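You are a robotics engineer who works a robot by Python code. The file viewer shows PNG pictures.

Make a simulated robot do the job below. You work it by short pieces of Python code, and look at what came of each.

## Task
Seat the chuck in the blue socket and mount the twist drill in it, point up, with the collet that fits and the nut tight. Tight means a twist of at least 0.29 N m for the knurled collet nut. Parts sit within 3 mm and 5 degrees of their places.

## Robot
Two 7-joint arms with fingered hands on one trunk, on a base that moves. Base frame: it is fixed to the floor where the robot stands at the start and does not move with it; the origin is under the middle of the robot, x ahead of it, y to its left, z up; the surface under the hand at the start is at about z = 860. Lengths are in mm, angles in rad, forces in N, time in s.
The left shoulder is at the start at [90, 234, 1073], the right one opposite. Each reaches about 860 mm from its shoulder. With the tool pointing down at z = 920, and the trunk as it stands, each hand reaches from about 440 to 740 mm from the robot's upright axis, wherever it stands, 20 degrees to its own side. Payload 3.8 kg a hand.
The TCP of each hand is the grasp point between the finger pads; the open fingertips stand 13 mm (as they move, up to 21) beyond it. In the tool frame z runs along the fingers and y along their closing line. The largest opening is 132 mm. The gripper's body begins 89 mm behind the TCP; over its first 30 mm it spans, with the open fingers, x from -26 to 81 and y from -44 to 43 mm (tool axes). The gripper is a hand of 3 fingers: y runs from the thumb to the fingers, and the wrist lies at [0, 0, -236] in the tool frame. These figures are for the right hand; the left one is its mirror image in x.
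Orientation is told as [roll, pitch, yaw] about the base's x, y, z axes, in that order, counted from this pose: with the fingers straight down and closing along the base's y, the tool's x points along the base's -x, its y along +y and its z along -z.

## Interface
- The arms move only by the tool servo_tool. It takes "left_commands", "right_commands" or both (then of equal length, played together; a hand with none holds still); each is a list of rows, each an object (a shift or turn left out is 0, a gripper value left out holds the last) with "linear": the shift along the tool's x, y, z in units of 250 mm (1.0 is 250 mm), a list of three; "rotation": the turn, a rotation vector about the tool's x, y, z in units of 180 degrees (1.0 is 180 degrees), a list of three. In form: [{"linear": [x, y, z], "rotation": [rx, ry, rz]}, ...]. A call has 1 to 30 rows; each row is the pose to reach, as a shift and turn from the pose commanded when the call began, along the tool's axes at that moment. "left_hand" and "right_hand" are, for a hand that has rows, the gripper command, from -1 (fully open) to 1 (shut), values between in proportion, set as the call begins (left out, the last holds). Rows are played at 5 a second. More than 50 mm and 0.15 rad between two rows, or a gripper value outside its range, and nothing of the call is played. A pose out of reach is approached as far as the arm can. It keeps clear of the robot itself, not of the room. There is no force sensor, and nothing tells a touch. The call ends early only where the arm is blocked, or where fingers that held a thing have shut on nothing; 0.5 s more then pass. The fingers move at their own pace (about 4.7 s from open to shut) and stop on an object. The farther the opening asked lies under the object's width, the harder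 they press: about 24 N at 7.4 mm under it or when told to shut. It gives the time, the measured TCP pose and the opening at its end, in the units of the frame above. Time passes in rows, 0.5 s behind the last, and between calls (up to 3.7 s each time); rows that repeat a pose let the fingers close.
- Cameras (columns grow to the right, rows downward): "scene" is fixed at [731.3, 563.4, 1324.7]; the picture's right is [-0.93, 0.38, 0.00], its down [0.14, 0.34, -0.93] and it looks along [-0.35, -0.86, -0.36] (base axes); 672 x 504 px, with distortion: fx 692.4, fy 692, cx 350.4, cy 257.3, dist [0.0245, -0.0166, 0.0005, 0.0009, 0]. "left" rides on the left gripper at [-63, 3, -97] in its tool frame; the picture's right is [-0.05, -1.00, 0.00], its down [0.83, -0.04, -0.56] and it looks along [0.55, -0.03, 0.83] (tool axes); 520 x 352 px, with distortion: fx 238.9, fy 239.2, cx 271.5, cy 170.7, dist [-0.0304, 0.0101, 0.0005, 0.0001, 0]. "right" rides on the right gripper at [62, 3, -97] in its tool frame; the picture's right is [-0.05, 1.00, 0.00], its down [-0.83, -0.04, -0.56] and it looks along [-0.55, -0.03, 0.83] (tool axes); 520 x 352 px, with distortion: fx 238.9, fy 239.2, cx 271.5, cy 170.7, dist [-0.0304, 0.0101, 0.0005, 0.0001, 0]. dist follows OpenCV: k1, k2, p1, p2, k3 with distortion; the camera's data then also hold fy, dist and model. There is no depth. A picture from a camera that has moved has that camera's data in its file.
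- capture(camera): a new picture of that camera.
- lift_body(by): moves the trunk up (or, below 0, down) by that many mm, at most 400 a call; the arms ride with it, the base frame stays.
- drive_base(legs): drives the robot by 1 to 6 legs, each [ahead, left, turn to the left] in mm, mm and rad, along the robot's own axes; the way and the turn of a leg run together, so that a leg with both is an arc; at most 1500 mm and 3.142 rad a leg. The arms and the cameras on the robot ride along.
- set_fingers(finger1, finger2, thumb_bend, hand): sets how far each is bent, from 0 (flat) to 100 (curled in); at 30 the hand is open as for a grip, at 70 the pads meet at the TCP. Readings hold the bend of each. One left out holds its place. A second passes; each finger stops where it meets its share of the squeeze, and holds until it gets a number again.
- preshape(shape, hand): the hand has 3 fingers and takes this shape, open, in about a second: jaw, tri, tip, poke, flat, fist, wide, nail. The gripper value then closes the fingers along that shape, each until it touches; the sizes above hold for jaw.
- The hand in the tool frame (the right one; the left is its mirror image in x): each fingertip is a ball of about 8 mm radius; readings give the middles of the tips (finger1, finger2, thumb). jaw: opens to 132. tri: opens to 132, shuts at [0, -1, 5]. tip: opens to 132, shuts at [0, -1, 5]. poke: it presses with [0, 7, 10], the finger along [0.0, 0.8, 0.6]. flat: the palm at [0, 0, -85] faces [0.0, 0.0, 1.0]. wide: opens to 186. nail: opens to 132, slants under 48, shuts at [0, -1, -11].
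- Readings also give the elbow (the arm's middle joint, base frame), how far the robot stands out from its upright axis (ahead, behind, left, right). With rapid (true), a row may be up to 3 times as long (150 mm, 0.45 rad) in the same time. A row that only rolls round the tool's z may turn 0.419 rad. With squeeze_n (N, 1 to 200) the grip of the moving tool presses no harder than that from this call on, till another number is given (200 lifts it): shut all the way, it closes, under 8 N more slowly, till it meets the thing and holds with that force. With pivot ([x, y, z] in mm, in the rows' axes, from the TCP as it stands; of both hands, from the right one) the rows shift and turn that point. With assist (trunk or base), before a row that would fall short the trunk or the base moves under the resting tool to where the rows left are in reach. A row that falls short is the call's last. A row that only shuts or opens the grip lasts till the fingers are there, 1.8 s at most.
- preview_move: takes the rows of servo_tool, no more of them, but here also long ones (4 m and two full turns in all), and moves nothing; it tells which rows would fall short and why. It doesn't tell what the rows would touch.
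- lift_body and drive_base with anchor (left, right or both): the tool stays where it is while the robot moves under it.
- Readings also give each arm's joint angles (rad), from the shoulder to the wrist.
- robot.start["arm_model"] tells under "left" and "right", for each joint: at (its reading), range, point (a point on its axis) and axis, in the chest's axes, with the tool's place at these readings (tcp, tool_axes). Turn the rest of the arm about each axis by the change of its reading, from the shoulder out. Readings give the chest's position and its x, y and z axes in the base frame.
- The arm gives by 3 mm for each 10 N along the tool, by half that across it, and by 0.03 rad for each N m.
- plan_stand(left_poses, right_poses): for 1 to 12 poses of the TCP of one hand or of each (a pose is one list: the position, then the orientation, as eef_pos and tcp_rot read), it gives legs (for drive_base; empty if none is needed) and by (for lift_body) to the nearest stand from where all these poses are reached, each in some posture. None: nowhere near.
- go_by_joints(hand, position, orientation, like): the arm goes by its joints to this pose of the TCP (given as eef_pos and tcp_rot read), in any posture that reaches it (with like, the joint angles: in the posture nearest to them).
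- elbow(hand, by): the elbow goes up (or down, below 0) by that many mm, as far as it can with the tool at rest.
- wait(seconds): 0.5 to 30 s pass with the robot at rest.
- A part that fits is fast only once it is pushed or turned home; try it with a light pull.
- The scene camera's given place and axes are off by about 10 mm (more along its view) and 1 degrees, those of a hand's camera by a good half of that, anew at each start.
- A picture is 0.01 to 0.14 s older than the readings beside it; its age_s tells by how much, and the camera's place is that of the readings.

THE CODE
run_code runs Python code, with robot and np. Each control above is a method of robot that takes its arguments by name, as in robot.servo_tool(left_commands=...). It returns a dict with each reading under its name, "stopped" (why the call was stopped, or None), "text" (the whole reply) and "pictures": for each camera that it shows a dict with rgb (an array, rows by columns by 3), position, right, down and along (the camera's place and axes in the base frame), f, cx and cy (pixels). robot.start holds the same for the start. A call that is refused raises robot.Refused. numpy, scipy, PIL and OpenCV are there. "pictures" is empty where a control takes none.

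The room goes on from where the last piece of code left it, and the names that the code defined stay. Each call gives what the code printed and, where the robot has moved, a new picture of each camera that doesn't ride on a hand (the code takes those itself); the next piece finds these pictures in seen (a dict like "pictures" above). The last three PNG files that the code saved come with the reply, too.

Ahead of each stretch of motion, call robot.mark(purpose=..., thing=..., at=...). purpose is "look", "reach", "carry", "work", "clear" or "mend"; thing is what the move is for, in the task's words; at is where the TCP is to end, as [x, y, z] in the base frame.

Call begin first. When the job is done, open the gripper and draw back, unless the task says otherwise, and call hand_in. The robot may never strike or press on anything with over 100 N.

Request:
begin()

```text
The code runs in /workdir/runs/start0.
t: 0.0
left_eef_pos: [371.0, -25.4, 989.2]
left_tcp_rot: [-0.001, -0.001, 0.001]
left_finger_gap: 131.9
left_shape: jaw
left_bend: [30.0, 30.0, 30.0]
left_fingertips: [[-12.1, 73.9, 4.1], [11.6, 73.3, 5.7], [0.1, -75.6, 4.4]]
left_joint angles: [2.119, 0.614, -0.948, 1.895, -1.321, 1.888, 0.239]
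left_elbow: [409.2, 256.5, 1125.1]
right_eef_pos: [354.5, -507.1, 1138.1]
right_tcp_rot: [0.002, 0.001, -0.001]
right_finger_gap: 131.7
right_shape: jaw
right_bend: [30.0, 30.0, 30.0]
right_fingertips: [[12.2, 73.2, 5.4], [-12.7, 73.9, 4.6], [-0.2, -74.4, 4.2]]
right_joint angles: [2.503, 0.496, 1.286, 1.557, 1.066, 2.007, -0.164]
right_elbow: [372.4, -244.1, 1236.7]
trunk travel left (down, up): [-365.0, 116.0]
robot x, y, heading: [-2.6, -2.3, -0.001]
stands out: [473.0, 280.0, 321.0, 593.0]
chest position: [43.2, -0.9, 1064.2]
chest axes: [[0.8851, 0.0, -0.4654], [0.0, 1.0, 0.0], [0.4654, 0.0, 0.8851]]
at 0 s; pictures: scene
```

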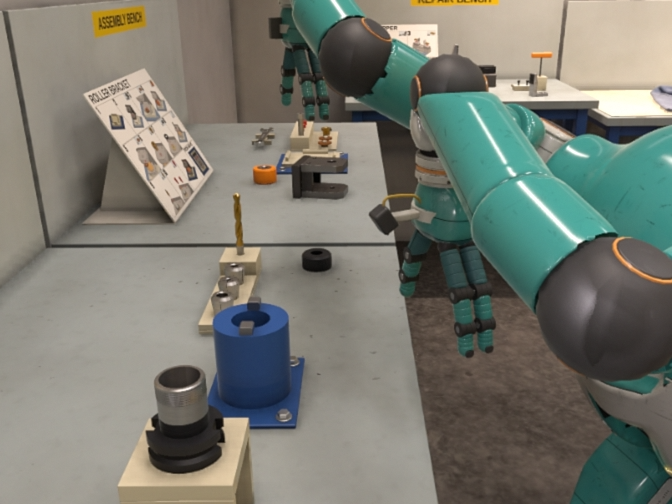

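```python
import numpy as np, cv2
from PIL import Image
print(robot.start.keys())
print(robot.start['arm_model'])
def save(rgb,name,s=1,crop=None):
    im=Image.fromarray(rgb)
    if crop: im=im.crop(crop)
    im=im.resize((int(im.width*s),int(im.height*s)),Image.LANCZOS); im.save(name)
P={}
for c in ['scene','left','right']:
    r=robot.capture(camera=c)
    p=r['pictures'][c]; P[c]=p
    print(c,{k:v for k,v in p.items() if k!='rgb'})
    save(p['rgb'],c+'.png',2)
print(r['text'])
```

```text
dict_keys(['stopped', 'text', 't', 'left_eef_pos', 'left_tcp_rot', 'left_finger_gap', 'left_shape', 'left_bend', 'left_fingertips', 'left_joint angles', 'left_elbow', 'right_eef_pos', 'right_tcp_rot', 'right_finger_gap', 'right_shape', 'right_bend', 'right_fingertips', 'right_joint angles', 'right_elbow', 'trunk travel left (down, up)', 'robot x, y, heading', 'stands out', 'chest position', 'chest axes', 'pictures', 'arm_model'])
{'left': {'at': [2.11953, 0.61418, -0.94806, 1.89578, -1.32104, 1.8888, 0.23894], 'range': [[-1.15192, 2.96706], [-0.40143, 2.56563], [-2.56563, 2.56563], [0.03491, 2.51327], [-2.86234, 2.86234], [-2.00713, 2.00713], [-3.00197, 3.00197]], 'point': [[20.0, 173.9, 0.0], [37.4, 233.7, 29.7], [115.9, 248.1, 84.3], [296.4, 254.3, 222.9], [285.4, 161.9, 258.6], [215.7, -24.9, 293.5], [241.3, -24.9, 244.8]], 'axis': [[0.0, -0.9553, -0.2955], [-0.5216, -0.2521, 0.8151], [-0.8115, -0.1486, -0.5652], [0.5774, -0.353, -0.7362], [0.3445, 0.9229, -0.1723], [0.86, -0.2366, 0.4521], [-0.4653, 0.0001, 0.8851]], 'slides': [False, False, False, False, False, False, False], 'tcp': [325.7, -24.9, 84.3], 'tool_axes': [[-0.8851, -0.0001, -0.4653], [0.0, 1.0, -0.0001], [0.4653, -0.0001, -0.8851]]}, 'right': {'at': [2.50263, 0.49515, 1.28701, 1.55648, 1.0664, 2.00783, -0.16336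], 'range': [[-1.15192, 2.96706], [-0.40143, 2.56563], [-2.56563, 2.56563], [0.03491, 2.51327], [-2.86234, 2.86234], [-2.00713, 2.00713], [-3.00197, 3.00197]], 'point': [[20.0, -173.9, 0.0], [32.2, -232.1, 35.1], [88.8, -227.5, 113.4], [210.9, -243.2, 304.9], [197.1, -326.5, 357.9], [130.9, -507.4, 419.9], [156.5, -507.4, 371.3]], 'axis': [[0.0, -0.9553, 0.2955], [0.8027, -0.1762, -0.5697], [0.5851, 0.0475, 0.8096], [0.7382, -0.4445, -0.5074], [-0.3274, -0.8938, 0.3066], [0.8731, -0.1621, 0.4598], [0.4659, -0.0006, -0.8848]], 'slides': [False, False, False, False, False, False, False], 'tcp': [241.0, -507.5, 210.8], 'tool_axes': [[-0.8848, -0.0005, -0.4659], [-0.0002, 1.0, -0.0008], [0.4659, -0.0006, -0.8848]]}}
scene {'position': array([ 731.3,  563.4, 1324.7]), 'right': array([-0.9268,  0.3756,  0.    ]), 'down': array([ 0.1368,  0.3375, -0.9313]), 'along': array([-0.3498, -0.8631, -0.3642]), 'f': 692.4, 'cx': 350.4, 'cy': 257.3, 'fy': 692.0, 'dist': array([ 0.0245, -0.0166,  0.0005,  0.0009,  0.    ]), 'model': 'radial', 'age_s': 0.041}
left {'position': array([ 433.8,  -21.2, 1084.4]), 'right': array([ 5.240e-02, -9.986e-01,  5.000e-04]), 'down': array([-0.8305, -0.0433,  0.5553]), 'along': array([-0.5545, -0.0295, -0.8317]), 'f': 238.9, 'cx': 271.5, 'cy': 170.7, 'fy': 239.2, 'dist': array([-0.0304,  0.0101,  0.0005,  0.0001,  0.    ]), 'model': 'radial', 'age_s': 0.033}
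right {'position': array([ 292.5, -504.4, 1237.5]), 'right': array([5.120e-02, 9.987e-01, 5.000e-04]), 'down': array([ 0.8303, -0.0428,  0.5557]), 'along': array([ 0.5549, -0.0281, -0.8314]), 'f': 238.9, 'cx': 271.5, 'cy': 170.7, 'fy': 239.2, 'dist': array([-0.0304,  0.0101,  0.0005,  0.0001,  0.    ]), 'model': 'radial', 'age_s': 0.03}
taken
at 0 s; pictures: scene.png, left.png, right.png
```

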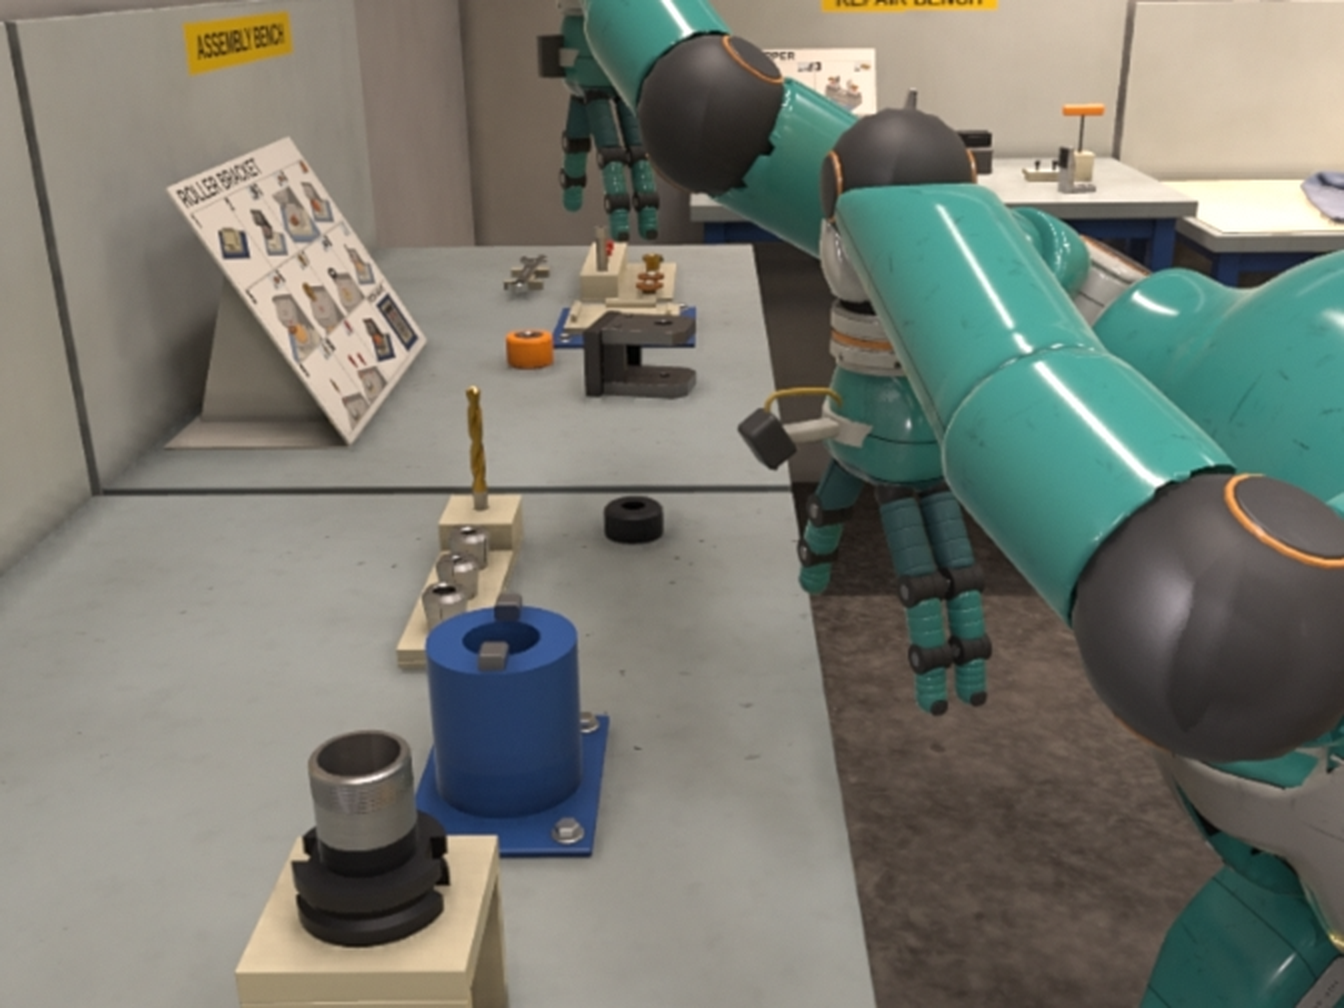

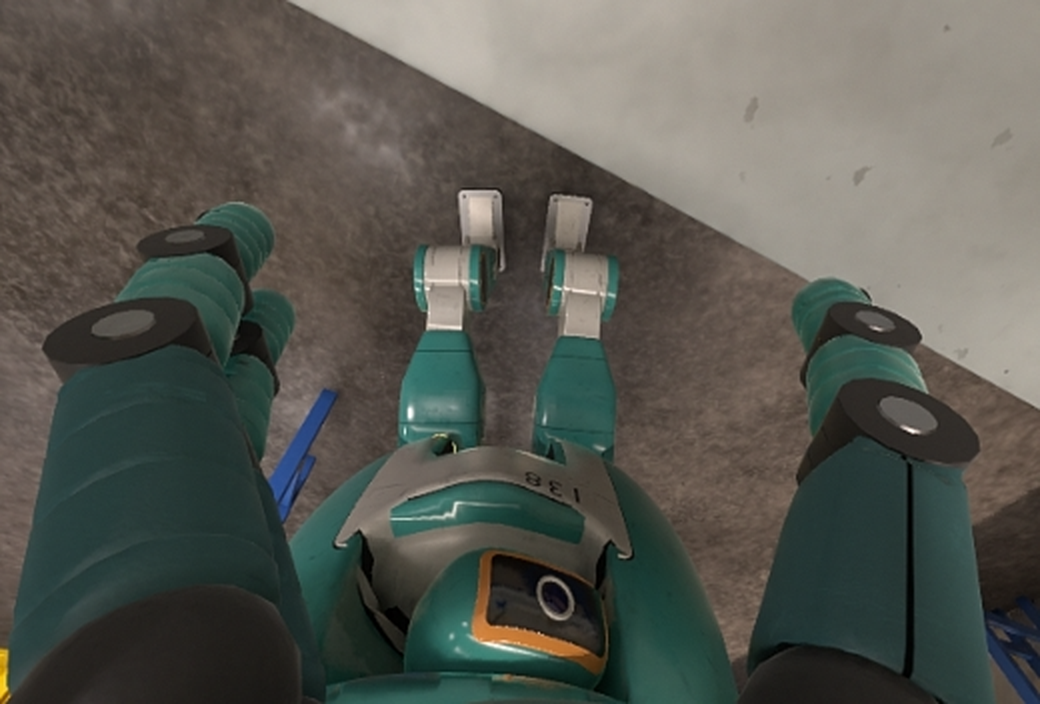

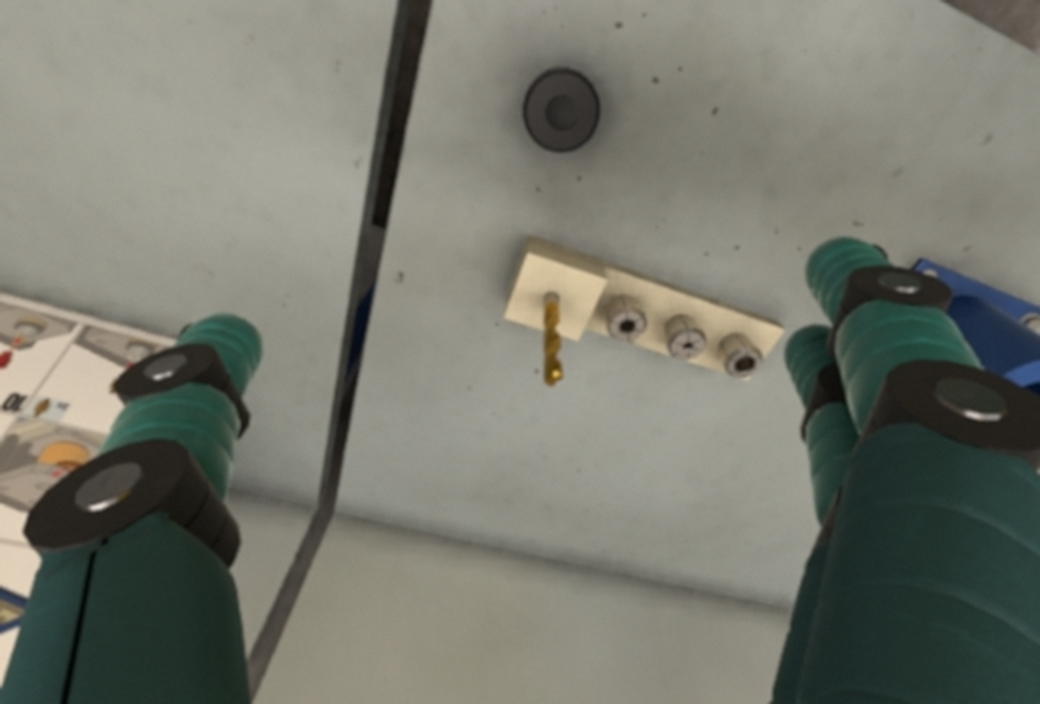

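```python
def avg(c,n=8):
    L=[robot.capture(camera=c)['pictures'][c] for i in range(n)]
    p=dict(L[-1]); p['rgb']=np.clip(np.mean([l['rgb'].astype(float) for l in L],0),0,255).round().astype(np.uint8)
    p['var']=np.std([l['rgb'].astype(float) for l in L],0).mean()
    return p
S0=avg('scene'); R0=avg('right'); print(S0['var'],R0['var'])
def zoom(p,box,s,name,grid=10,marks=None):
    from PIL import ImageDraw
    x0,y0,x1,y1=box
    im=Image.fromarray(p['rgb'] if isinstance(p,dict) else p).crop(box).resize(((x1-x0)*s,(y1-y0)*s),Image.BICUBIC)
    d=ImageDraw.Draw(im)
    if grid:
        for x in range((x0//grid+1)*grid,x1,grid):
            X=(x-x0+.5)*s; d.line([(X,0),(X,8)],fill='red'); d.text((X+2,8),str(x),fill='red')
        for y in range((y0//grid+1)*grid,y1,grid):
            Y=(y-y0+.5)*s; d.line([(0,Y),(8,Y)],fill='red'); d.text((10,Y-5),str(y),fill='red')
    if marks is not None:
        for m in marks:
            m=np.atleast_2d(m)
            for u,v in m:
                X=(u-x0+.5)*s;Y=(v-y0+.5)*s
                d.ellipse([X-1,Y-1,X+1,Y+1],fill=(0,255,0))
    im.save(name)
zoom(S0,(110,280,330,504),5,'a.png')
zoom(S0,(180,180,350,350),6,'b.png')
zoom(R0,(230,20,420,210),6,'c.png')
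```

```text
0.7058155968938639 4.797804352092483
at 0 s; pictures: a.png, b.png, c.png
```

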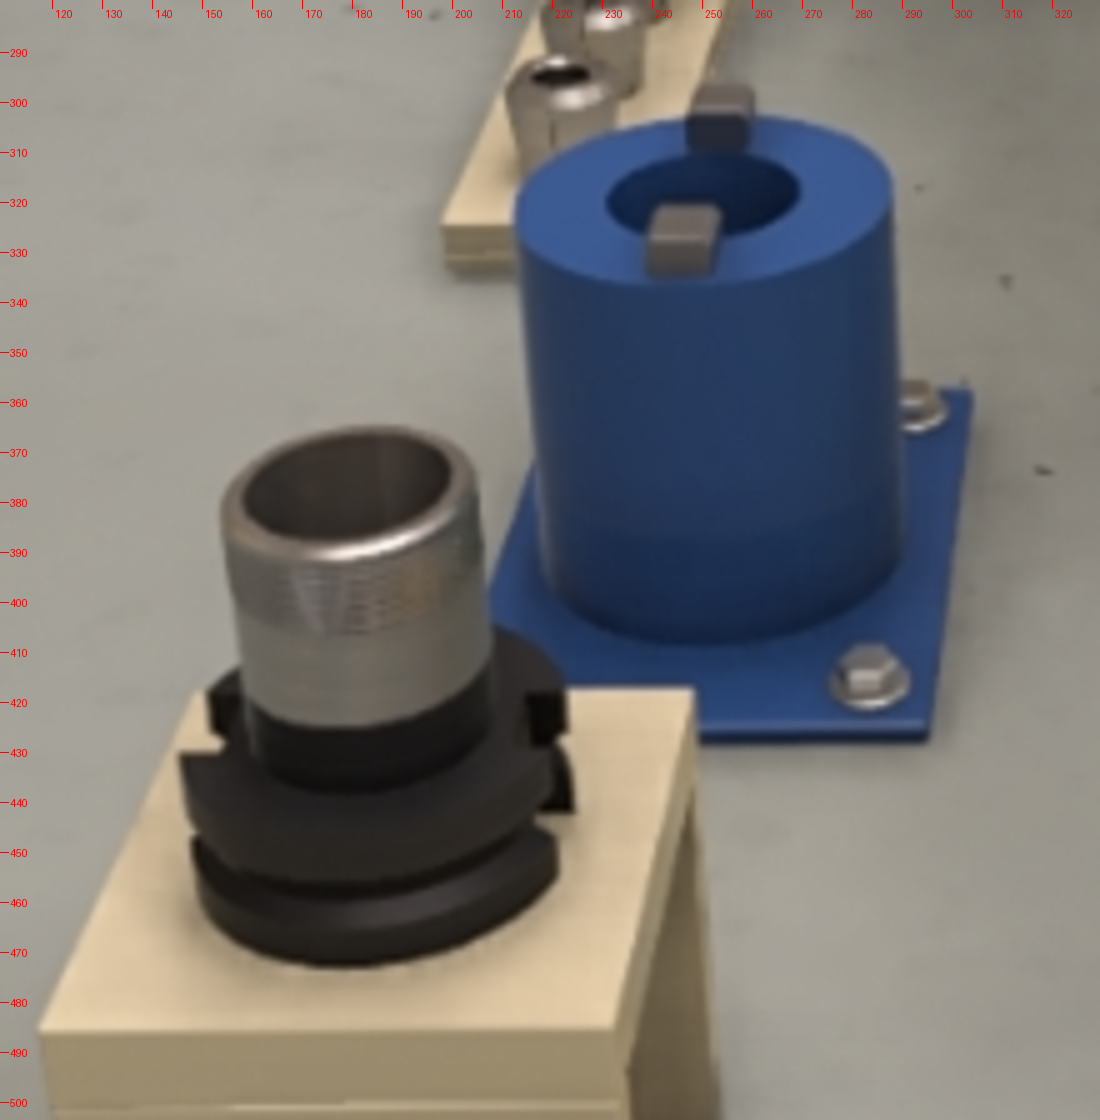

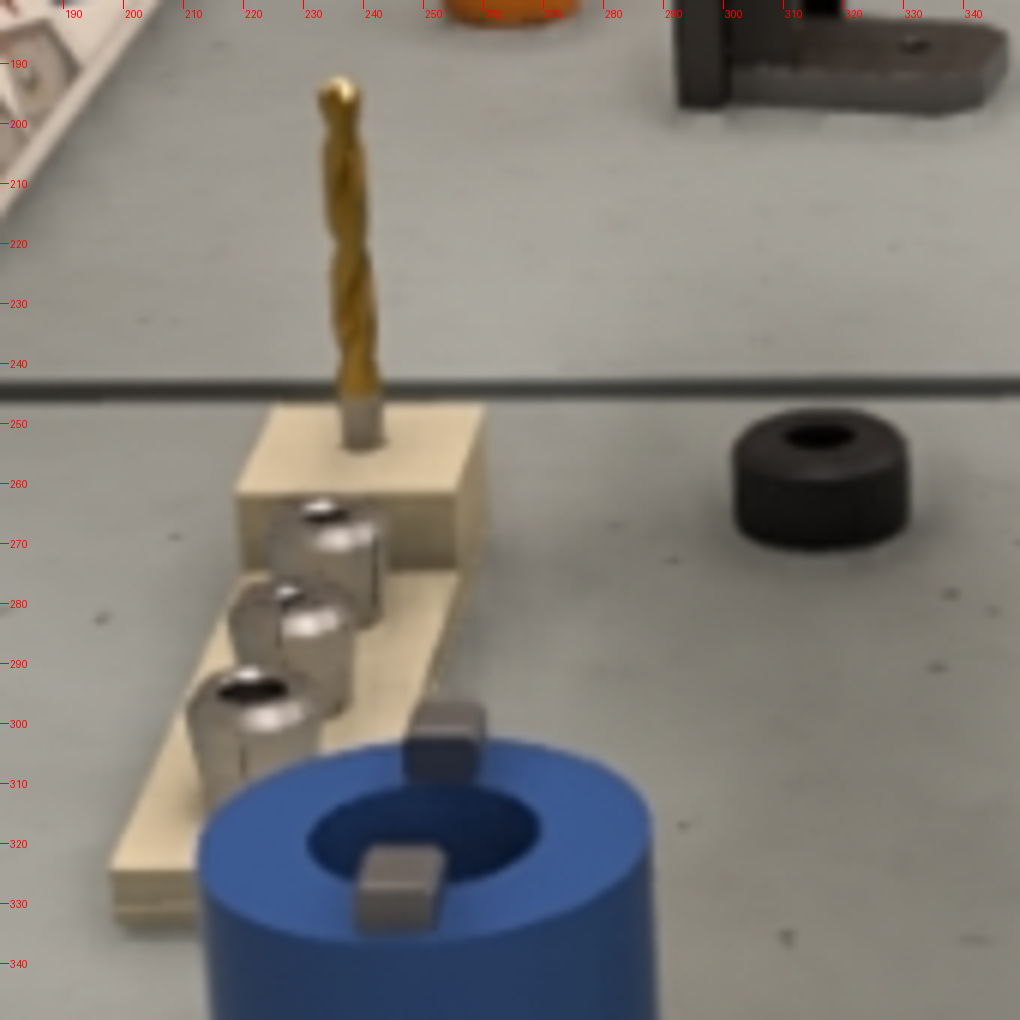

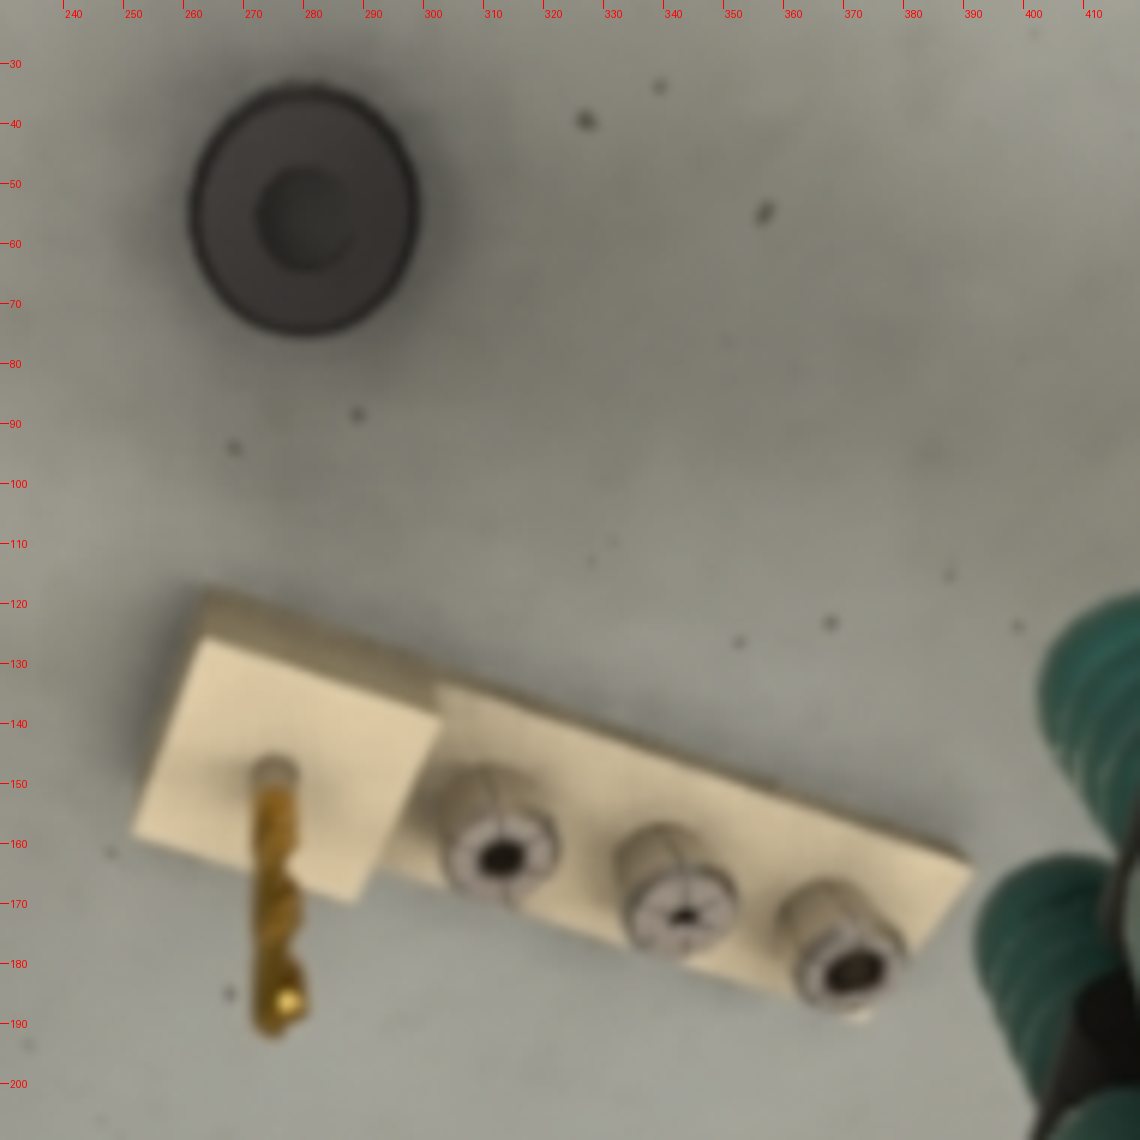

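```python
from scipy.spatial.transform import Rotation as Rot
from scipy.optimize import least_squares
np.set_printoptions(precision=2,suppress=True,linewidth=160)
def Kof(p): return np.array([[p['f'],0,p['cx']],[0,p['fy'],p['cy']],[0,0,1.]])
def Rof(p):
    M=np.array([p['right'],p['down'],p['along']]).T
    U,_,V=np.linalg.svd(M); return U@V
def ray(p,uv):
    n=cv2.undistortPointsIter(np.array(uv,float).reshape(-1,1,2),Kof(p),np.array(p['dist']),None,None,(3,50,1e-9)).reshape(-1,2)
    d=np.c_[n,np.ones(len(n))]@Rof(p).T
    d/=np.linalg.norm(d,axis=1)[:,None]
    return d[0] if np.ndim(uv)==1 else d
def proj(p,X):
    Xc=(np.atleast_2d(np.array(X,float))-p['position'])@Rof(p)
    x=Xc[:,0]/Xc[:,2];y=Xc[:,1]/Xc[:,2];k1,k2,p1,p2,k3=p['dist'];r2=x*x+y*y
    c=1+k1*r2+k2*r2*r2
    xd=x*c+2*p1*x*y+p2*(r2+2*x*x); yd=y*c+p1*(r2+2*y*y)+2*p2*x*y
    o=np.c_[xd*p['f']+p['cx'],yd*p['fy']+p['cy']]
    return o[0] if np.ndim(X)==1 else o
def onz(p,uv,z):
    d=ray(p,uv); 
    if d.ndim==1: return p['position']+d*(z-p['position'][2])/d[2]
    return p['position']+d*((z-p['position'][2])/d[:,2])[:,None]
def tri(obs):
    A=np.zeros((3,3));b=np.zeros(3)
    for p,uv in obs:
        d=ray(p,uv);M=np.eye(3)-np.outer(d,d);A+=M;b+=M@p['position']
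    X=np.linalg.solve(A,b)
    return X,[proj(p,X)-uv for p,uv in obs]
def Z(box,s): return lambda X,Y:np.array([X/s+box[0]-.5,Y/s+box[1]-.5])
za=Z((110,280),5);zb=Z((180,180),6);zc=Z((230,20),6)
pairs={'nut':(zb(820,436),zc(305,218)),'blkA':(zb(485,404),zc(204,637)),'blkB':(zb(458,492),zc(442,720)),'blkC':(zb(235,492),zc(355,905)),'blkD':(zb(273,405),zc(131,832)),
'tip':(zb(339,80),zc(280,1010)),'c1':(zb(324,514),zc(501,858)),'c2':(zb(290,598),zc(683,915)),'c3':(zb(252,690),zc(856,972)),'plate':(zb(109,870),zc(862,1026)),'spot1':(zb(950,594),zc(587,120)),'spot2':(zb(937,667),zc(765,213)),'spot3':(zb(684,826),zc(830,623))}
for k,(a,b) in pairs.items(): print(k,*tri([(S0,a),(R0,b)]))
for n,uv in [('plateA',za(928,742)),('plateB',za(975,400)),('edge1',[395,247]),('edge2',[438,503])]: print(n,onz(S0,uv,860))
```

```text
nut [ 352.33 -499.34  892.1 ] [array([6.74, 0.74]), array([-2.93,  9.12])]
blkA [ 445.67 -527.76  902.42] [array([6.02, 2.31]), array([-2.25,  6.98])]
blkB [ 470.99 -466.65  901.97] [array([5.64, 2.16]), array([-2.1 ,  5.94])]
blkC [ 528.33 -489.69  901.04] [array([5.07, 2.74]), array([-1.67,  5.16])]
blkD [ 502.82 -551.96  900.45] [array([5.54, 3.02]), array([-1.95,  6.16])]
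tip [ 486.66 -511.67 1005.19] [array([5.87, 3.96]), array([-2.62,  8.63])]
c1 [ 511.64 -450.04  907.06] [array([5.79, 2.71]), array([-1.98,  5.79])]
c2 [ 532.82 -397.64  907.18] [array([5.91, 2.72]), array([-1.94,  5.44])]
c3 [ 554.39 -344.95  907.84] [array([5.87, 2.67]), array([-1.84,  4.96])]
plate [ 596.64 -324.17  878.24] [array([4.62, 2.25]), array([-1.23,  3.47])]
spot1 [ 337.85 -433.3   867.29] [array([6.79, 0.05]), array([-3.5,  8.7])]
spot2 [ 359.08 -389.27  866.61] [array([6.78, 0.12]), array([-3.7 ,  7.85])]
spot3 [ 456.88 -348.06  856.62] [array([-0.97, -0.22]), array([ 0.41, -0.84])]
plateA [541.63 -70.97 860.  ]
plateB [ 482.85 -213.09  860.  ]
edge1 [ 185.44 -556.08  860.  ]
edge2 [451.16  96.77 860.  ]
at 0 s; pictures: none, as the robot has not moved
```

```python
R00=np.diag([-1.,1,-1])
def Rt(rpy): return Rot.from_euler('xyz',rpy).as_matrix()@R00
def pose(r,h): return np.array(r[h+'_eef_pos'],float),Rt(r[h+'_tcp_rot'])
def tips(r,h):
    p,R=pose(r,h); return p+np.array(r[h+'_fingertips'])@R.T
st=robot.start
print(robot.capture(camera='scene').keys())
print(st['left_eef_pos'],st['left_tcp_rot'])
tl=proj(S0,tips(st,'left'));tr=proj(S0,tips(st,'right'));print(tl,tr)
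zoom(S0,(385,230,515,370),8,'a.png',marks=[tl])
zoom(S0,(260,40,350,130),10,'b.png',marks=[tr])
zoom(R0,(0,0,520,352),2,'c.png',grid=50,marks=[proj(R0,tips(st,'right'))])
```

```text
dict_keys(['stopped', 'text', 'taken', 'pictures'])
[371.0, -25.4, 989.2] [-0.001, -0.001, 0.001]
[[480.5  352.67]
 [500.34 349.49]
 [421.42 293.42]] [[341.25 120.24]
 [326.21 120.91]
 [303.28 105.85]]
at 0 s; pictures: a.png, b.png, c.png
```

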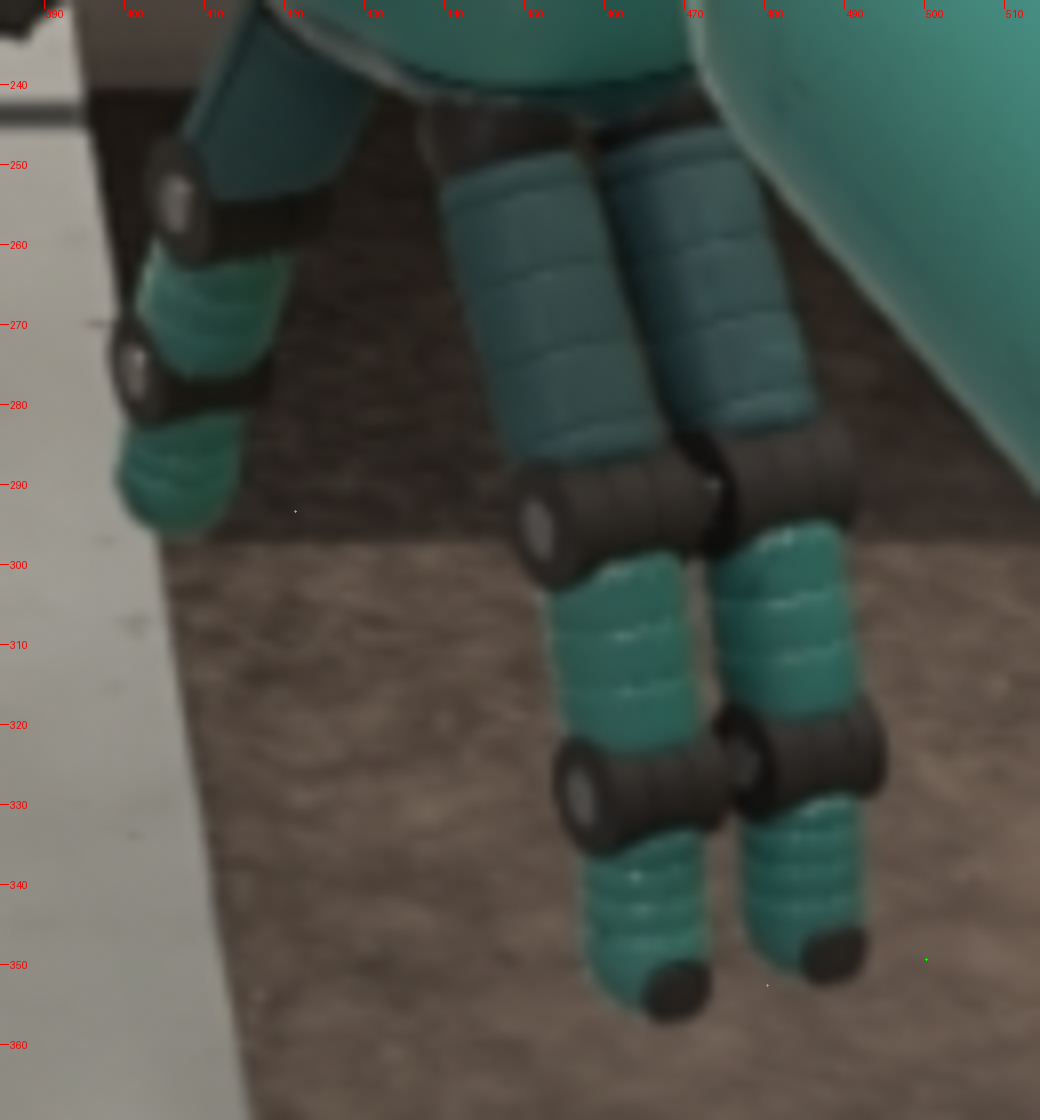

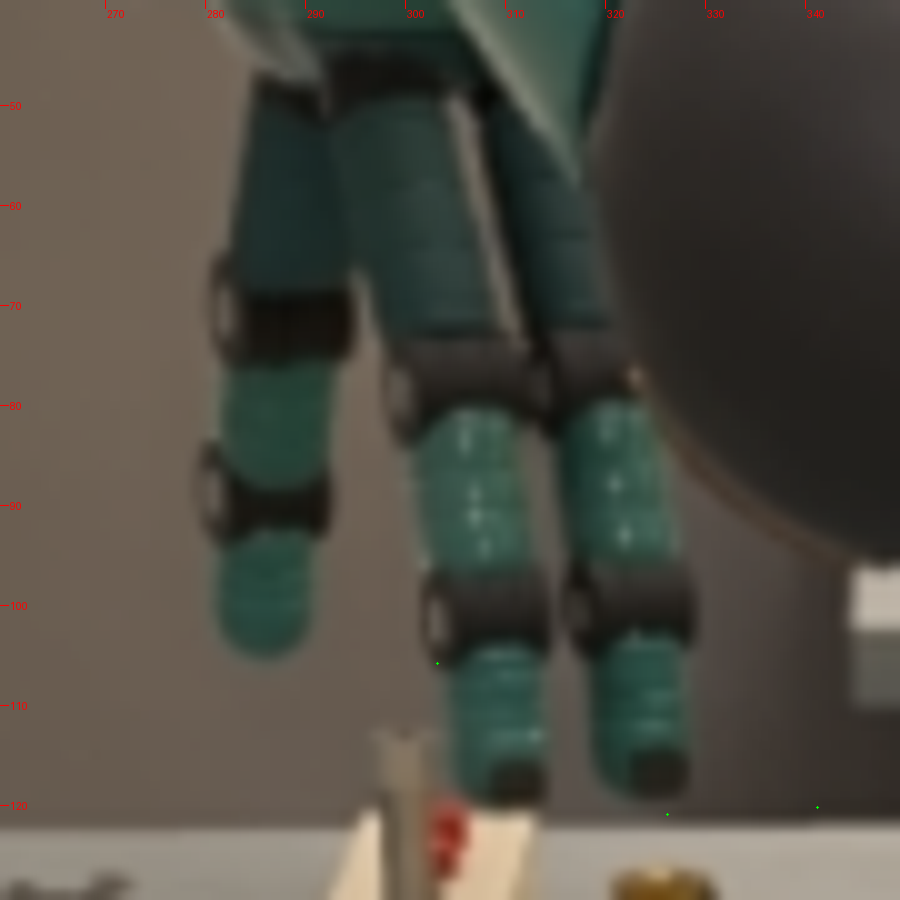

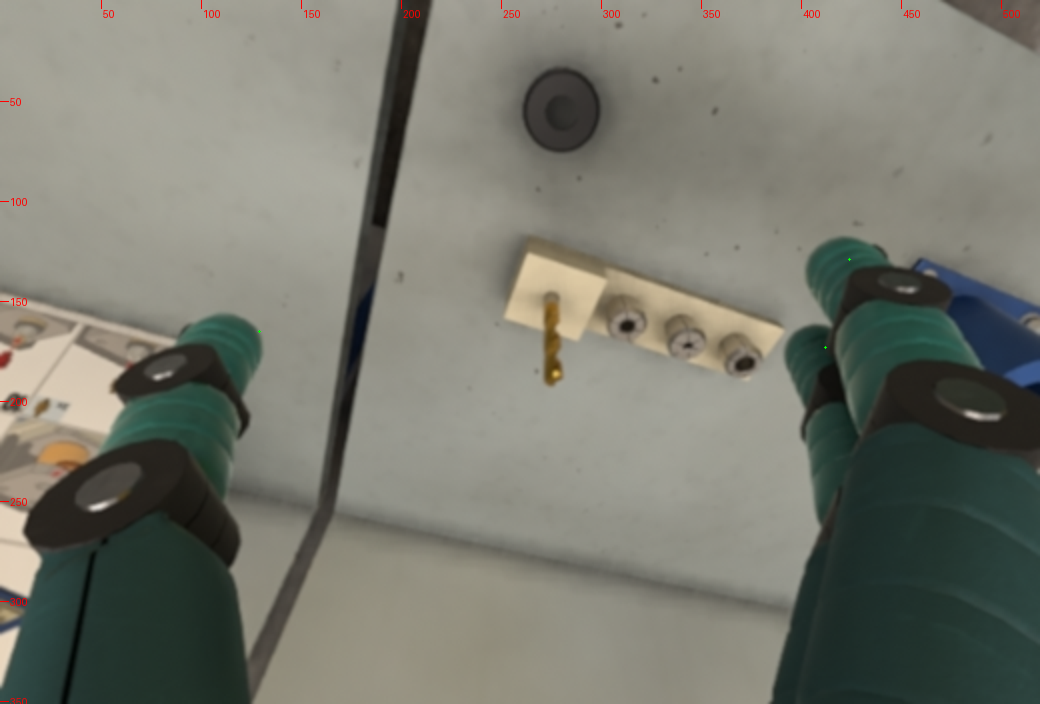

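```python
L0=avg('left')
def circ3(c,r,n=48,R=None):
    t=np.linspace(0,2*np.pi,n,endpoint=False); q=np.c_[r*np.cos(t),r*np.sin(t),0*t]
    if R is not None:q=q@R.T
    return np.array(c)+q
def ball(p,c,r=8,n=48):
    d=c-p['position'];D=np.linalg.norm(d);d=d/D;a=np.cross(d,[0.3,0.2,1]);a/=np.linalg.norm(a);b=np.cross(d,a)
    return proj(p,circ3(c,r/np.sqrt(1-r*r/D/D),n,np.array([a,b,d]).T))
def multi(items,name):
    ims=[]
    for it in items:
        zoom(it[0],it[1],it[2],'/tmp/_z.png',marks=it[3] if len(it)>3 else None); ims.append(Image.open('/tmp/_z.png').copy())
    W=sum(i.width for i in ims);H=max(i.height for i in ims);o=Image.new('RGB',(W,H));x=0
    for i in ims:o.paste(i,(x,0));x+=i.width
    o.save(name)
mr=[ball(R0,t) for t in tips(st,'right')];ml=[ball(L0,t) for t in tips(st,'left')]
multi([(R0,(80,130,150,220),8,mr),(R0,(380,105,460,205),8,mr)],'a.png')
multi([(L0,(85,90,165,190),8,ml),(L0,(385,120,455,200),8,ml)],'b.png')
for p,h in[(R0,'right'),(L0,'left')]:
    q,R=pose(st,h);print((p['position']-q)@R, R.T@Rof(p))
```

```text
[ 62.1    2.84 -99.33] [[-0.05 -0.83 -0.56]
 [ 1.   -0.04 -0.03]
 [ 0.   -0.56  0.83]]
[-62.9    4.04 -95.14] [[-0.05  0.83  0.56]
 [-1.   -0.04 -0.03]
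 [ 0.   -0.56  0.83]]
at 0 s; pictures: a.png, _z.png, b.png
```

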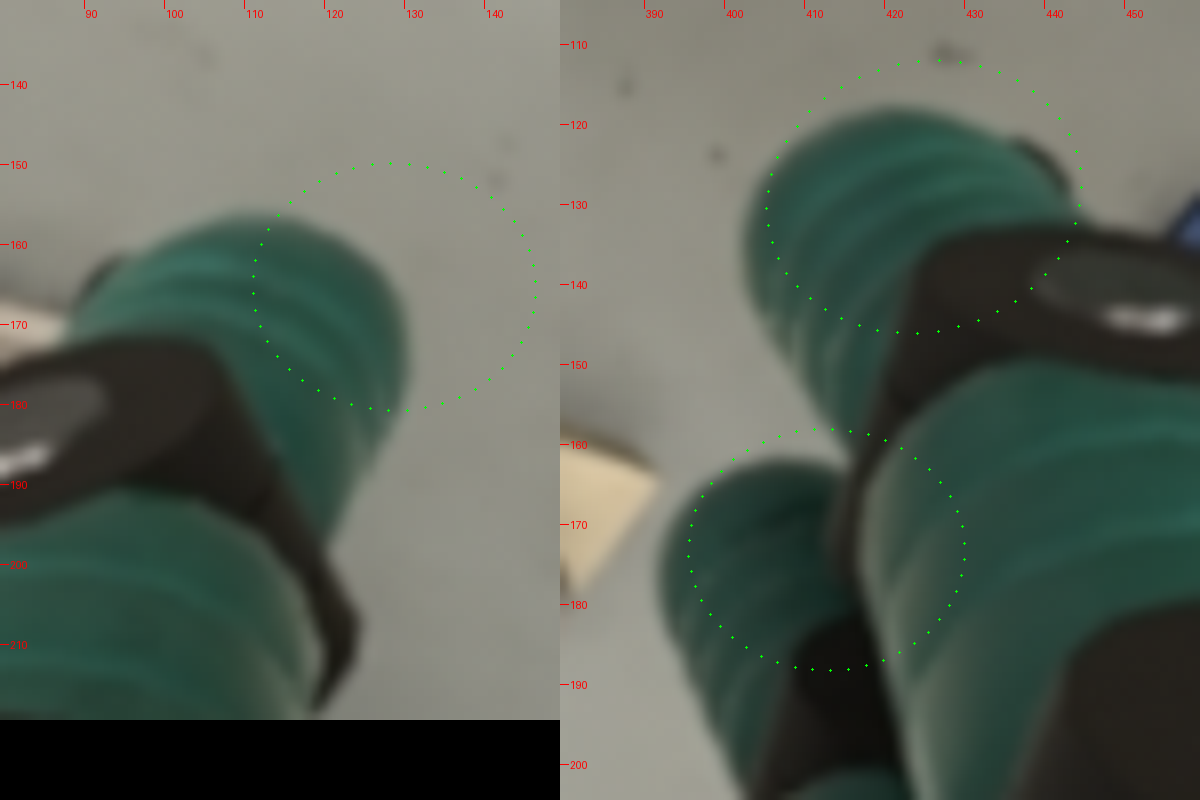

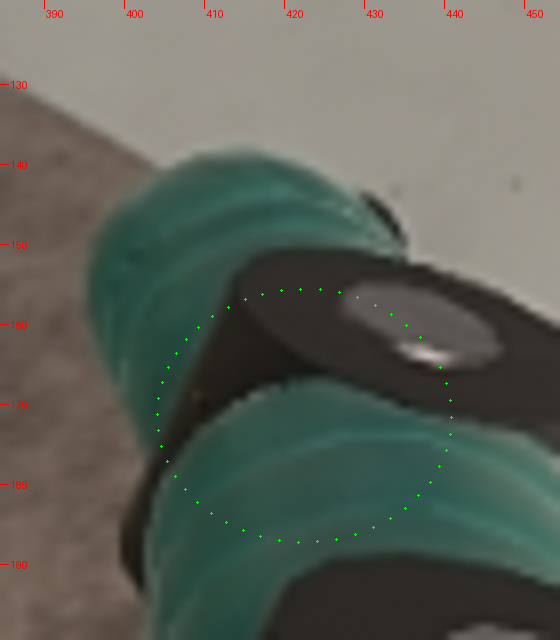

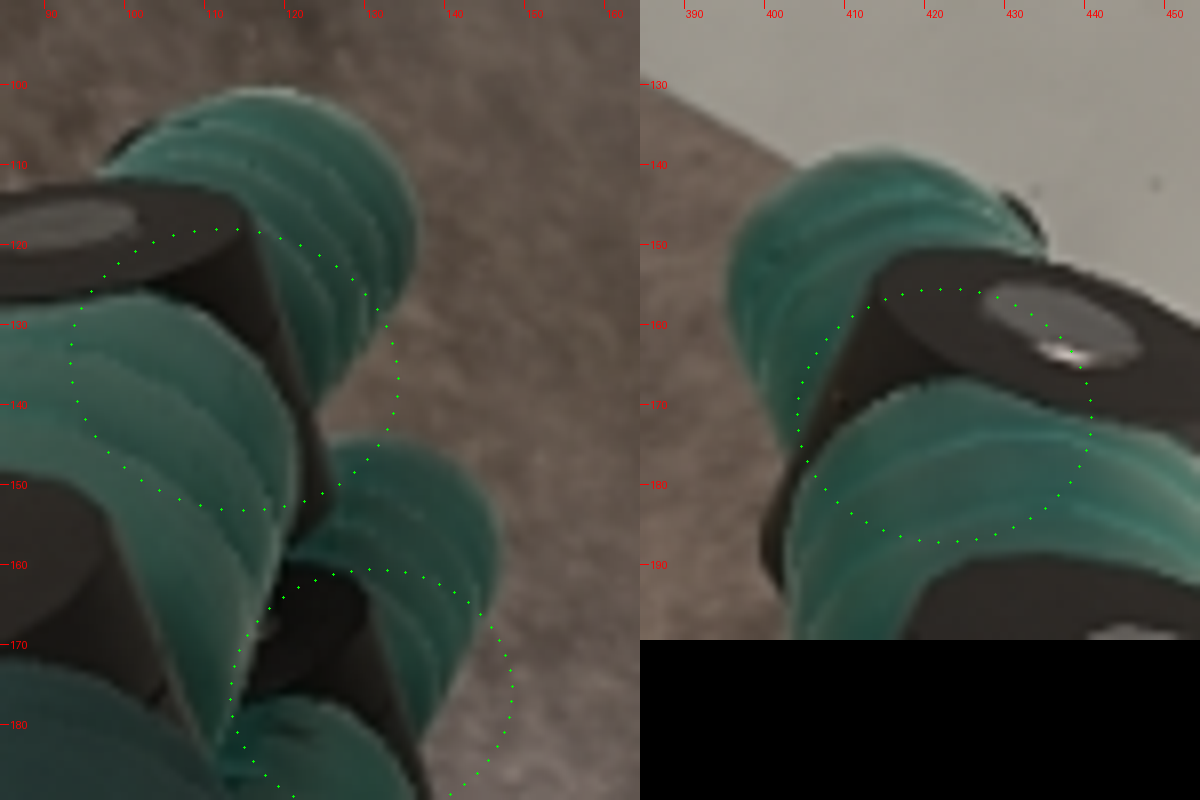

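```python
def multi(items,name):
    ims=[]
    for it in items:
        zoom(it[0],it[1],it[2],'/tmp/_z.bmp',marks=it[3] if len(it)>3 else None); ims.append(Image.open('/tmp/_z.bmp').copy())
    W=sum(i.width for i in ims);H=max(i.height for i in ims);o=Image.new('RGB',(W,H));x=0
    for i in ims:o.paste(i,(x,0));x+=i.width
    o.save(name)
rv=lambda v:Rot.from_rotvec(v).as_matrix()
PAR={};PRI={};RES={}
def par(n,v,sig=None):
    v=np.atleast_1d(np.array(v,float))
    if n not in PAR: PAR[n]=v.copy()
    if sig is not None: PRI[n]=(v.copy(),np.array(sig,float)*np.ones(len(v)))
VIEW={}
NOM={}
for p,h,o in[(R0,'right',[62,3,-97]),(L0,'left',[-63,3,-97])]:
    q,R=pose(st,h);NOM[h]=(np.array(o,float),R.T@Rof(p))
par('scene',np.zeros(6),[8,8,15,15,15,15])
par('left',np.zeros(6),[5,5,7,9,9,9]);par('right',np.zeros(6),[5,5,7,9,9,9])
def addview(n,p,camn):
    VIEW[n]=(p,camn)
    if camn!='scene': par('v_'+n,np.zeros(6),[.7,.7,.7,1.5,1.5,1.5])
def corr(p,camn,Q=None,e=None):
    Q=Q or PAR
    R=Rof(p);d=Q[camn]
    pos=p['position']+R@d[:3];R=R@rv(d[3:]*1e-3)
    if e is not None: pos=pos+e[:3];R=rv(e[3:]*1e-3)@R
    o=dict(p);o['position']=pos;o['right'],o['down'],o['along']=R.T;return o
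_c={}
def cam(n,Q=None):
    Q=Q or PAR;p,camn=VIEW[n];e=Q.get('v_'+n)
    key=(Q[camn].tobytes(),None if e is None else e.tobytes(),id(p))
    if _c.get(n,(None,))[0]!=key:_c[n]=(key,corr(p,camn,Q,e))
    return _c[n][1]
def toolcam(h,Q=None):
    p=dict(R0);p['position']=NOM[h][0];p['right'],p['down'],p['along']=NOM[h][1].T
    return corr(p,h,Q)
def solve(verbose=True,loss='soft_l1'):
    names=list(PAR);sz=[len(PAR[n]) for n in names];idx=np.cumsum([0]+sz)
    un=lambda x:{n:x[idx[i]:idx[i+1]] for i,n in enumerate(names)}
    def f(x):
        Q=un(x);return np.concatenate([(Q[n]-PRI[n][0])/PRI[n][1] for n in PRI]+[np.ravel(g(Q)) for g in RES.values()])
    s=least_squares(f,np.concatenate([PAR[n] for n in names]),loss=loss,f_scale=2,diff_step=None,max_nfev=25,ftol=1e-5)
    PAR.update(un(s.x.copy()));global SD
    SD=un(np.sqrt(np.diag(np.linalg.pinv(s.jac.T@s.jac))))
    if verbose:
        print('cost',s.cost)
        print({k:round(float(np.sqrt(np.mean(np.ravel(g(PAR))**2))),1) for k,g in RES.items()})
def show(*ns):
    for n in ns: print(n,PAR[n],'+-',SD[n])
def obs(view,name,uv,sig=.6,fn=None):
    uv=np.array(uv,float)
    RES[view+':'+name]=lambda Q:(proj(cam(view,Q),fn(Q) if fn else Q[name])-uv)/sig
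addview('S0',S0,'scene');addview('R0',R0,'right');addview('L0',L0,'left')
par('zt',860,3)
for k,(a,b) in pairs.items():
    if k in('spot3','tip'):continue
    X=tri([(S0,a),(R0,b)])[0];par(k,X)
    s=1.5 if k in('plate',) else .6
    obs('S0',k,a,s);obs('R0',k,b,s)
RES['spots']=lambda Q:[(Q[k][2]-Q['zt'][0])/.3 for k in Q if k.startswith('spot')]
RES['blk']=lambda Q:np.diff([Q['blk'+k][2] for k in 'ABCD'])/.2
# fingertips in the scene picture
z1=Z((385,230),8);z2=Z((260,40),10)
T0={'right':np.array([[12,74,5],[-12,74,5],[0,-75,4.]]),'left':np.array([[-12,74,5],[12,74,5],[0,-75,4.]])}
def scenetips(tag,r,h,uvs,T=None,sig=.6):
    q,R=pose(r,h);T=np.array(r[h+'_fingertips']) if T is None else T
    par('e_'+tag,np.zeros(3),.8)
    I=[i for i,u in enumerate(uvs) if u is not None];U=np.array([uvs[i] for i in I])
    RES['tips_'+tag]=lambda Q:(proj(cam('S0',Q),q+Q['e_'+tag]+T[I]@R.T)-U)/sig
scenetips('l0',st,'left',[z1(646,957),z1(805,922),z1(177,477)],T0['left'])
scenetips('r0',st,'right',[z2(640,750),z2(498,759),z2(264,612)],T0['right'])
# fingertip outlines in the hand pictures
par('rtip',8.3,.5)
def tipedge(tag,h,c,uvs,sig=.5):
    uvs=np.array(uvs)
    def g(Q):
        p=toolcam(h,Q);d=ray(p,uvs);return (np.linalg.norm(np.cross(d,c-p['position']),axis=1)-Q['rtip'][0])/sig
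    RES['te_'+tag]=g
a=Z((80,130),8);b=Z((380-70,105),8)
tipedge('rt','right',T0['right'][2],[a(250,212),a(350,245),a(407,340)])
tipedge('r1','right',T0['right'][0],[b(900,106),b(795,145),b(744,245)])
tipedge('r2','right',T0['right'][1],[b(790,458),b(700,490),b(657,570)])
a=Z((85,90),8);b=Z((385-80,120),8)
tipedge('l1','left',T0['left'][0],[a(265,87),a(370,125),a(419,220)])
tipedge('l2','left',T0['left'][1],[a(385,436),a(465,465),a(503,540)])
tipedge('lt','left',T0['left'][2],[b(875,148),b(775,190),b(726,280)])
solve();show('scene','left','right','zt','rtip','nut','blkA','blkB','blkC','blkD','c1','c2','c3')
```

```text
cost 9.258649643813994
{'S0:nut': 0.0, 'R0:nut': 0.0, 'S0:blkA': 0.2, 'R0:blkA': 0.2, 'S0:blkB': 0.7, 'R0:blkB': 0.6, 'S0:blkC': 0.4, 'R0:blkC': 0.5, 'S0:blkD': 0.1, 'R0:blkD': 0.1, 'S0:c1': 0.0, 'R0:c1': 0.0, 'S0:c2': 0.2, 'R0:c2': 0.2, 'S0:c3': 0.2, 'R0:c3': 0.2, 'S0:plate': 0.3, 'R0:plate': 0.4, 'S0:spot1': 0.4, 'R0:spot1': 0.2, 'S0:spot2': 0.3, 'R0:spot2': 0.2, 'spots': 0.0, 'blk': 0.0, 'tips_l0': 0.5, 'tips_r0': 0.6, 'te_rt': 0.1, 'te_r1': 0.5, 'te_r2': 0.4, 'te_l1': 0.5, 'te_l2': 0.6, 'te_lt': 0.3}
scene [ 5.62 -3.31  4.26 -9.51 16.72 12.57] +- [4.22 4.09 4.78 4.4  4.6  5.72]
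left [ 0.86  7.82 -2.64 -3.45 -0.99 -2.01] +- [1.4  1.2  0.87 8.88 8.33 3.67]
right [ 4.77 -2.04  3.52  2.9   0.75  3.03] +- [1.25 0.89 0.81 6.24 7.68 3.23]
zt [861.44] +- [1.51]
rtip [8.28] +- [0.39]
nut [ 340.77 -489.55  887.24] +- [1.68 1.77 1.85]
blkA [ 432.08 -518.01  901.44] +- [1.68 1.99 1.59]
blkB [ 457.57 -458.54  901.44] +- [1.73 2.03 1.59]
blkC [ 512.96 -481.77  901.44] +- [1.86 2.23 1.59]
blkD [ 487.19 -541.71  901.44] +- [1.81 2.23 1.6 ]
c1 [ 497.29 -442.98  906.94] +- [1.74 2.16 1.72]
c2 [ 518.78 -392.09  906.93] +- [1.75 2.33 1.72]
c3 [ 540.68 -340.81  907.46] +- [1.78 2.57 1.77]
at 0 s; pictures: none, as the robot has not moved
```

```python
S=cam('S0')
def fitc(X):
    X=np.array(X);A=np.c_[2*X[:,:2],np.ones(len(X))];s=np.linalg.lstsq(A,(X[:,:2]**2).sum(1),rcond=None)[0]
    r=np.sqrt(s[2]+s[0]**2+s[1]**2);return s[:2],round(2*r,1),(np.linalg.norm(X[:,:2]-s[:2],axis=1)-r).std().round(2)
A=lambda z,L:np.array([z(*l) for l in L])
pb=onz(S,za(928,742),861);print(pb,[ (z,onz(S,za(928,722),z)) for z in (865,866,867)])
print('sock bottom',fitc(onz(S,A(za,[(700,645),(542,570),(903,555),(600,625),(830,620)]),866)))
for z in(950,955,960,965,970): print(z,fitc(onz(S,A(za,[(515,215),(893,185),(770,115),(680,285),(570,268),(840,250),(600,137)]),z)),fitc(onz(S,A(za,[(605,203),(802,187),(720,152),(740,234)]),z)),onz(S,A(za,[(722,99),(685,222)]),z+9))
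for z in (950,960,970,980): 
    X=onz(S,A(za,[(38,1031),(613,1028),(693,688),(196,691)]),z);print('stand',z,X.mean(0),np.linalg.norm(X-np.roll(X,1,0),axis=1),np.degrees(np.arctan2(*(X[0]-X[1])[1::-1])),fitc(onz(S,A(za,[(200,900),(260,952),(350,968),(470,945),(555,880)]),z)))
for z in (1020,1030,1040,1050,1060): print('top',z,fitc(onz(S,A(za,[(243,500),(451,470),(370,428),(330,541),(270,532),(420,515)]),z)))
R=cam('R0')
print('nut',fitc(onz(R,A(zc,[(188,210),(421,205),(305,82),(305,338)]),886)),fitc(onz(R,A(zc,[(256,218),(355,218),(305,166),(305,272)]),887)))
def width(p,a,b,X): return np.linalg.norm(ray(p,a)-ray(p,b))*np.linalg.norm(X-p['position'])
print('drill',width(S,zb(341,425),zb(384,425),np.array([472,-500,905])),width(R,zc(251,800),zc(296,800),np.array([472,-500,915])))
for k,a,b in[('c1',(478,860),(525,858)),('c2',(667,915),(699,915)),('c3',(825,975),(887,969))]: print(k,width(R,zc(*a),zc(*b),PAR[k]))
print('collet',width(S,zb(186,715),zb(322,715),PAR['c3']))
dc=np.mean([PAR['blk'+k] for k in 'ABCD'],0);print(dc,[(z,proj(S,[dc[0],dc[1],z])) for z in (1000,1005,1010)],zb(339,77))
```

```text
[528.15 -59.41 861.  ] [(865, array([527.42, -61.1 , 865.  ])), (866, array([527.84, -59.76, 866.  ])), (867, array([528.27, -58.41, 867.  ]))]
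sock bottom (array([ 548.47, -149.6 ]), np.float64(88.3), np.float64(0.35))
950 (array([ 543.47, -168.02]), np.float64(89.6), np.float64(0.28)) (array([ 543.93, -168.43]), np.float64(46.5), np.float64(0.12)) [[ 529.98 -199.91  959.  ]
 [ 555.91 -139.41  959.  ]]
955 (array([ 545.87, -158.33]), np.float64(88.4), np.float64(0.28)) (array([ 546.32, -158.74]), np.float64(45.8), np.float64(0.12)) [[ 532.63 -189.55  964.  ]
 [ 558.2  -129.88  964.  ]]
960 (array([ 548.27, -148.65]), np.float64(87.2), np.float64(0.27)) (array([ 548.72, -149.05]), np.float64(45.2), np.float64(0.12)) [[ 535.27 -179.19  969.  ]
 [ 560.49 -120.35  969.  ]]
965 (array([ 550.67, -138.96]), np.float64(86.0), np.float64(0.27)) (array([ 551.11, -139.36]), np.float64(44.6), np.float64(0.12)) [[ 537.92 -168.84  974.  ]
 [ 562.78 -110.81  974.  ]]
970 (array([ 553.07, -129.28]), np.float64(84.8), np.float64(0.27)) (array([ 553.51, -129.67]), np.float64(44.0), np.float64(0.12)) [[ 540.56 -158.48  979.  ]
 [ 565.07 -101.28  979.  ]]
stand 950 [660.58  50.24 950.  ] [92.31 92.03 92.49 91.91] -23.38455651575481 (array([660.47,  49.9 ]), np.float64(63.9), np.float64(0.32))
stand 960 [662.27  63.81 960.  ] [89.86 89.59 90.03 89.47] -23.384556515754774 (array([662.17,  63.48]), np.float64(62.2), np.float64(0.31))
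stand 970 [663.96  77.38 970.  ] [87.4  87.14 87.58 87.03] -23.3845565157548 (array([663.86,  77.06]), np.float64(60.5), np.float64(0.3))
stand 980 [665.65  90.95 980.  ] [84.95 84.7  85.12 84.58] -23.384556515754817 (array([665.55,  90.64]), np.float64(58.8), np.float64(0.29))
top 1020 (array([660.26,  45.7 ]), np.float64(34.6), np.float64(0.33))
top 1030 (array([662.35,  62.52]), np.float64(33.5), np.float64(0.32))
top 1040 (array([664.44,  79.34]), np.float64(32.3), np.float64(0.31))
top 1050 (array([666.52,  96.16]), np.float64(31.2), np.float64(0.3))
top 1060 (array([668.61, 112.98]), np.float64(30.1), np.float64(0.29))
nut (array([ 340.41, -489.61]), np.float64(51.8), np.float64(0.11)) (array([ 341.18, -489.44]), np.float64(21.7), np.float64(0.08))
drill 11.785675310144384 11.429890497380171
c1 12.417309090116875
c2 8.478302476043492
c3 16.438446271492502
collet 31.882304813598033
[ 472.45 -500.01  901.44] [(1000, array([235.83, 197.22])), (1005, array([235.62, 194.25])), (1010, array([235.41, 191.26]))] [236.   192.33]
at 0 s; pictures: none, as the robot has not moved
```

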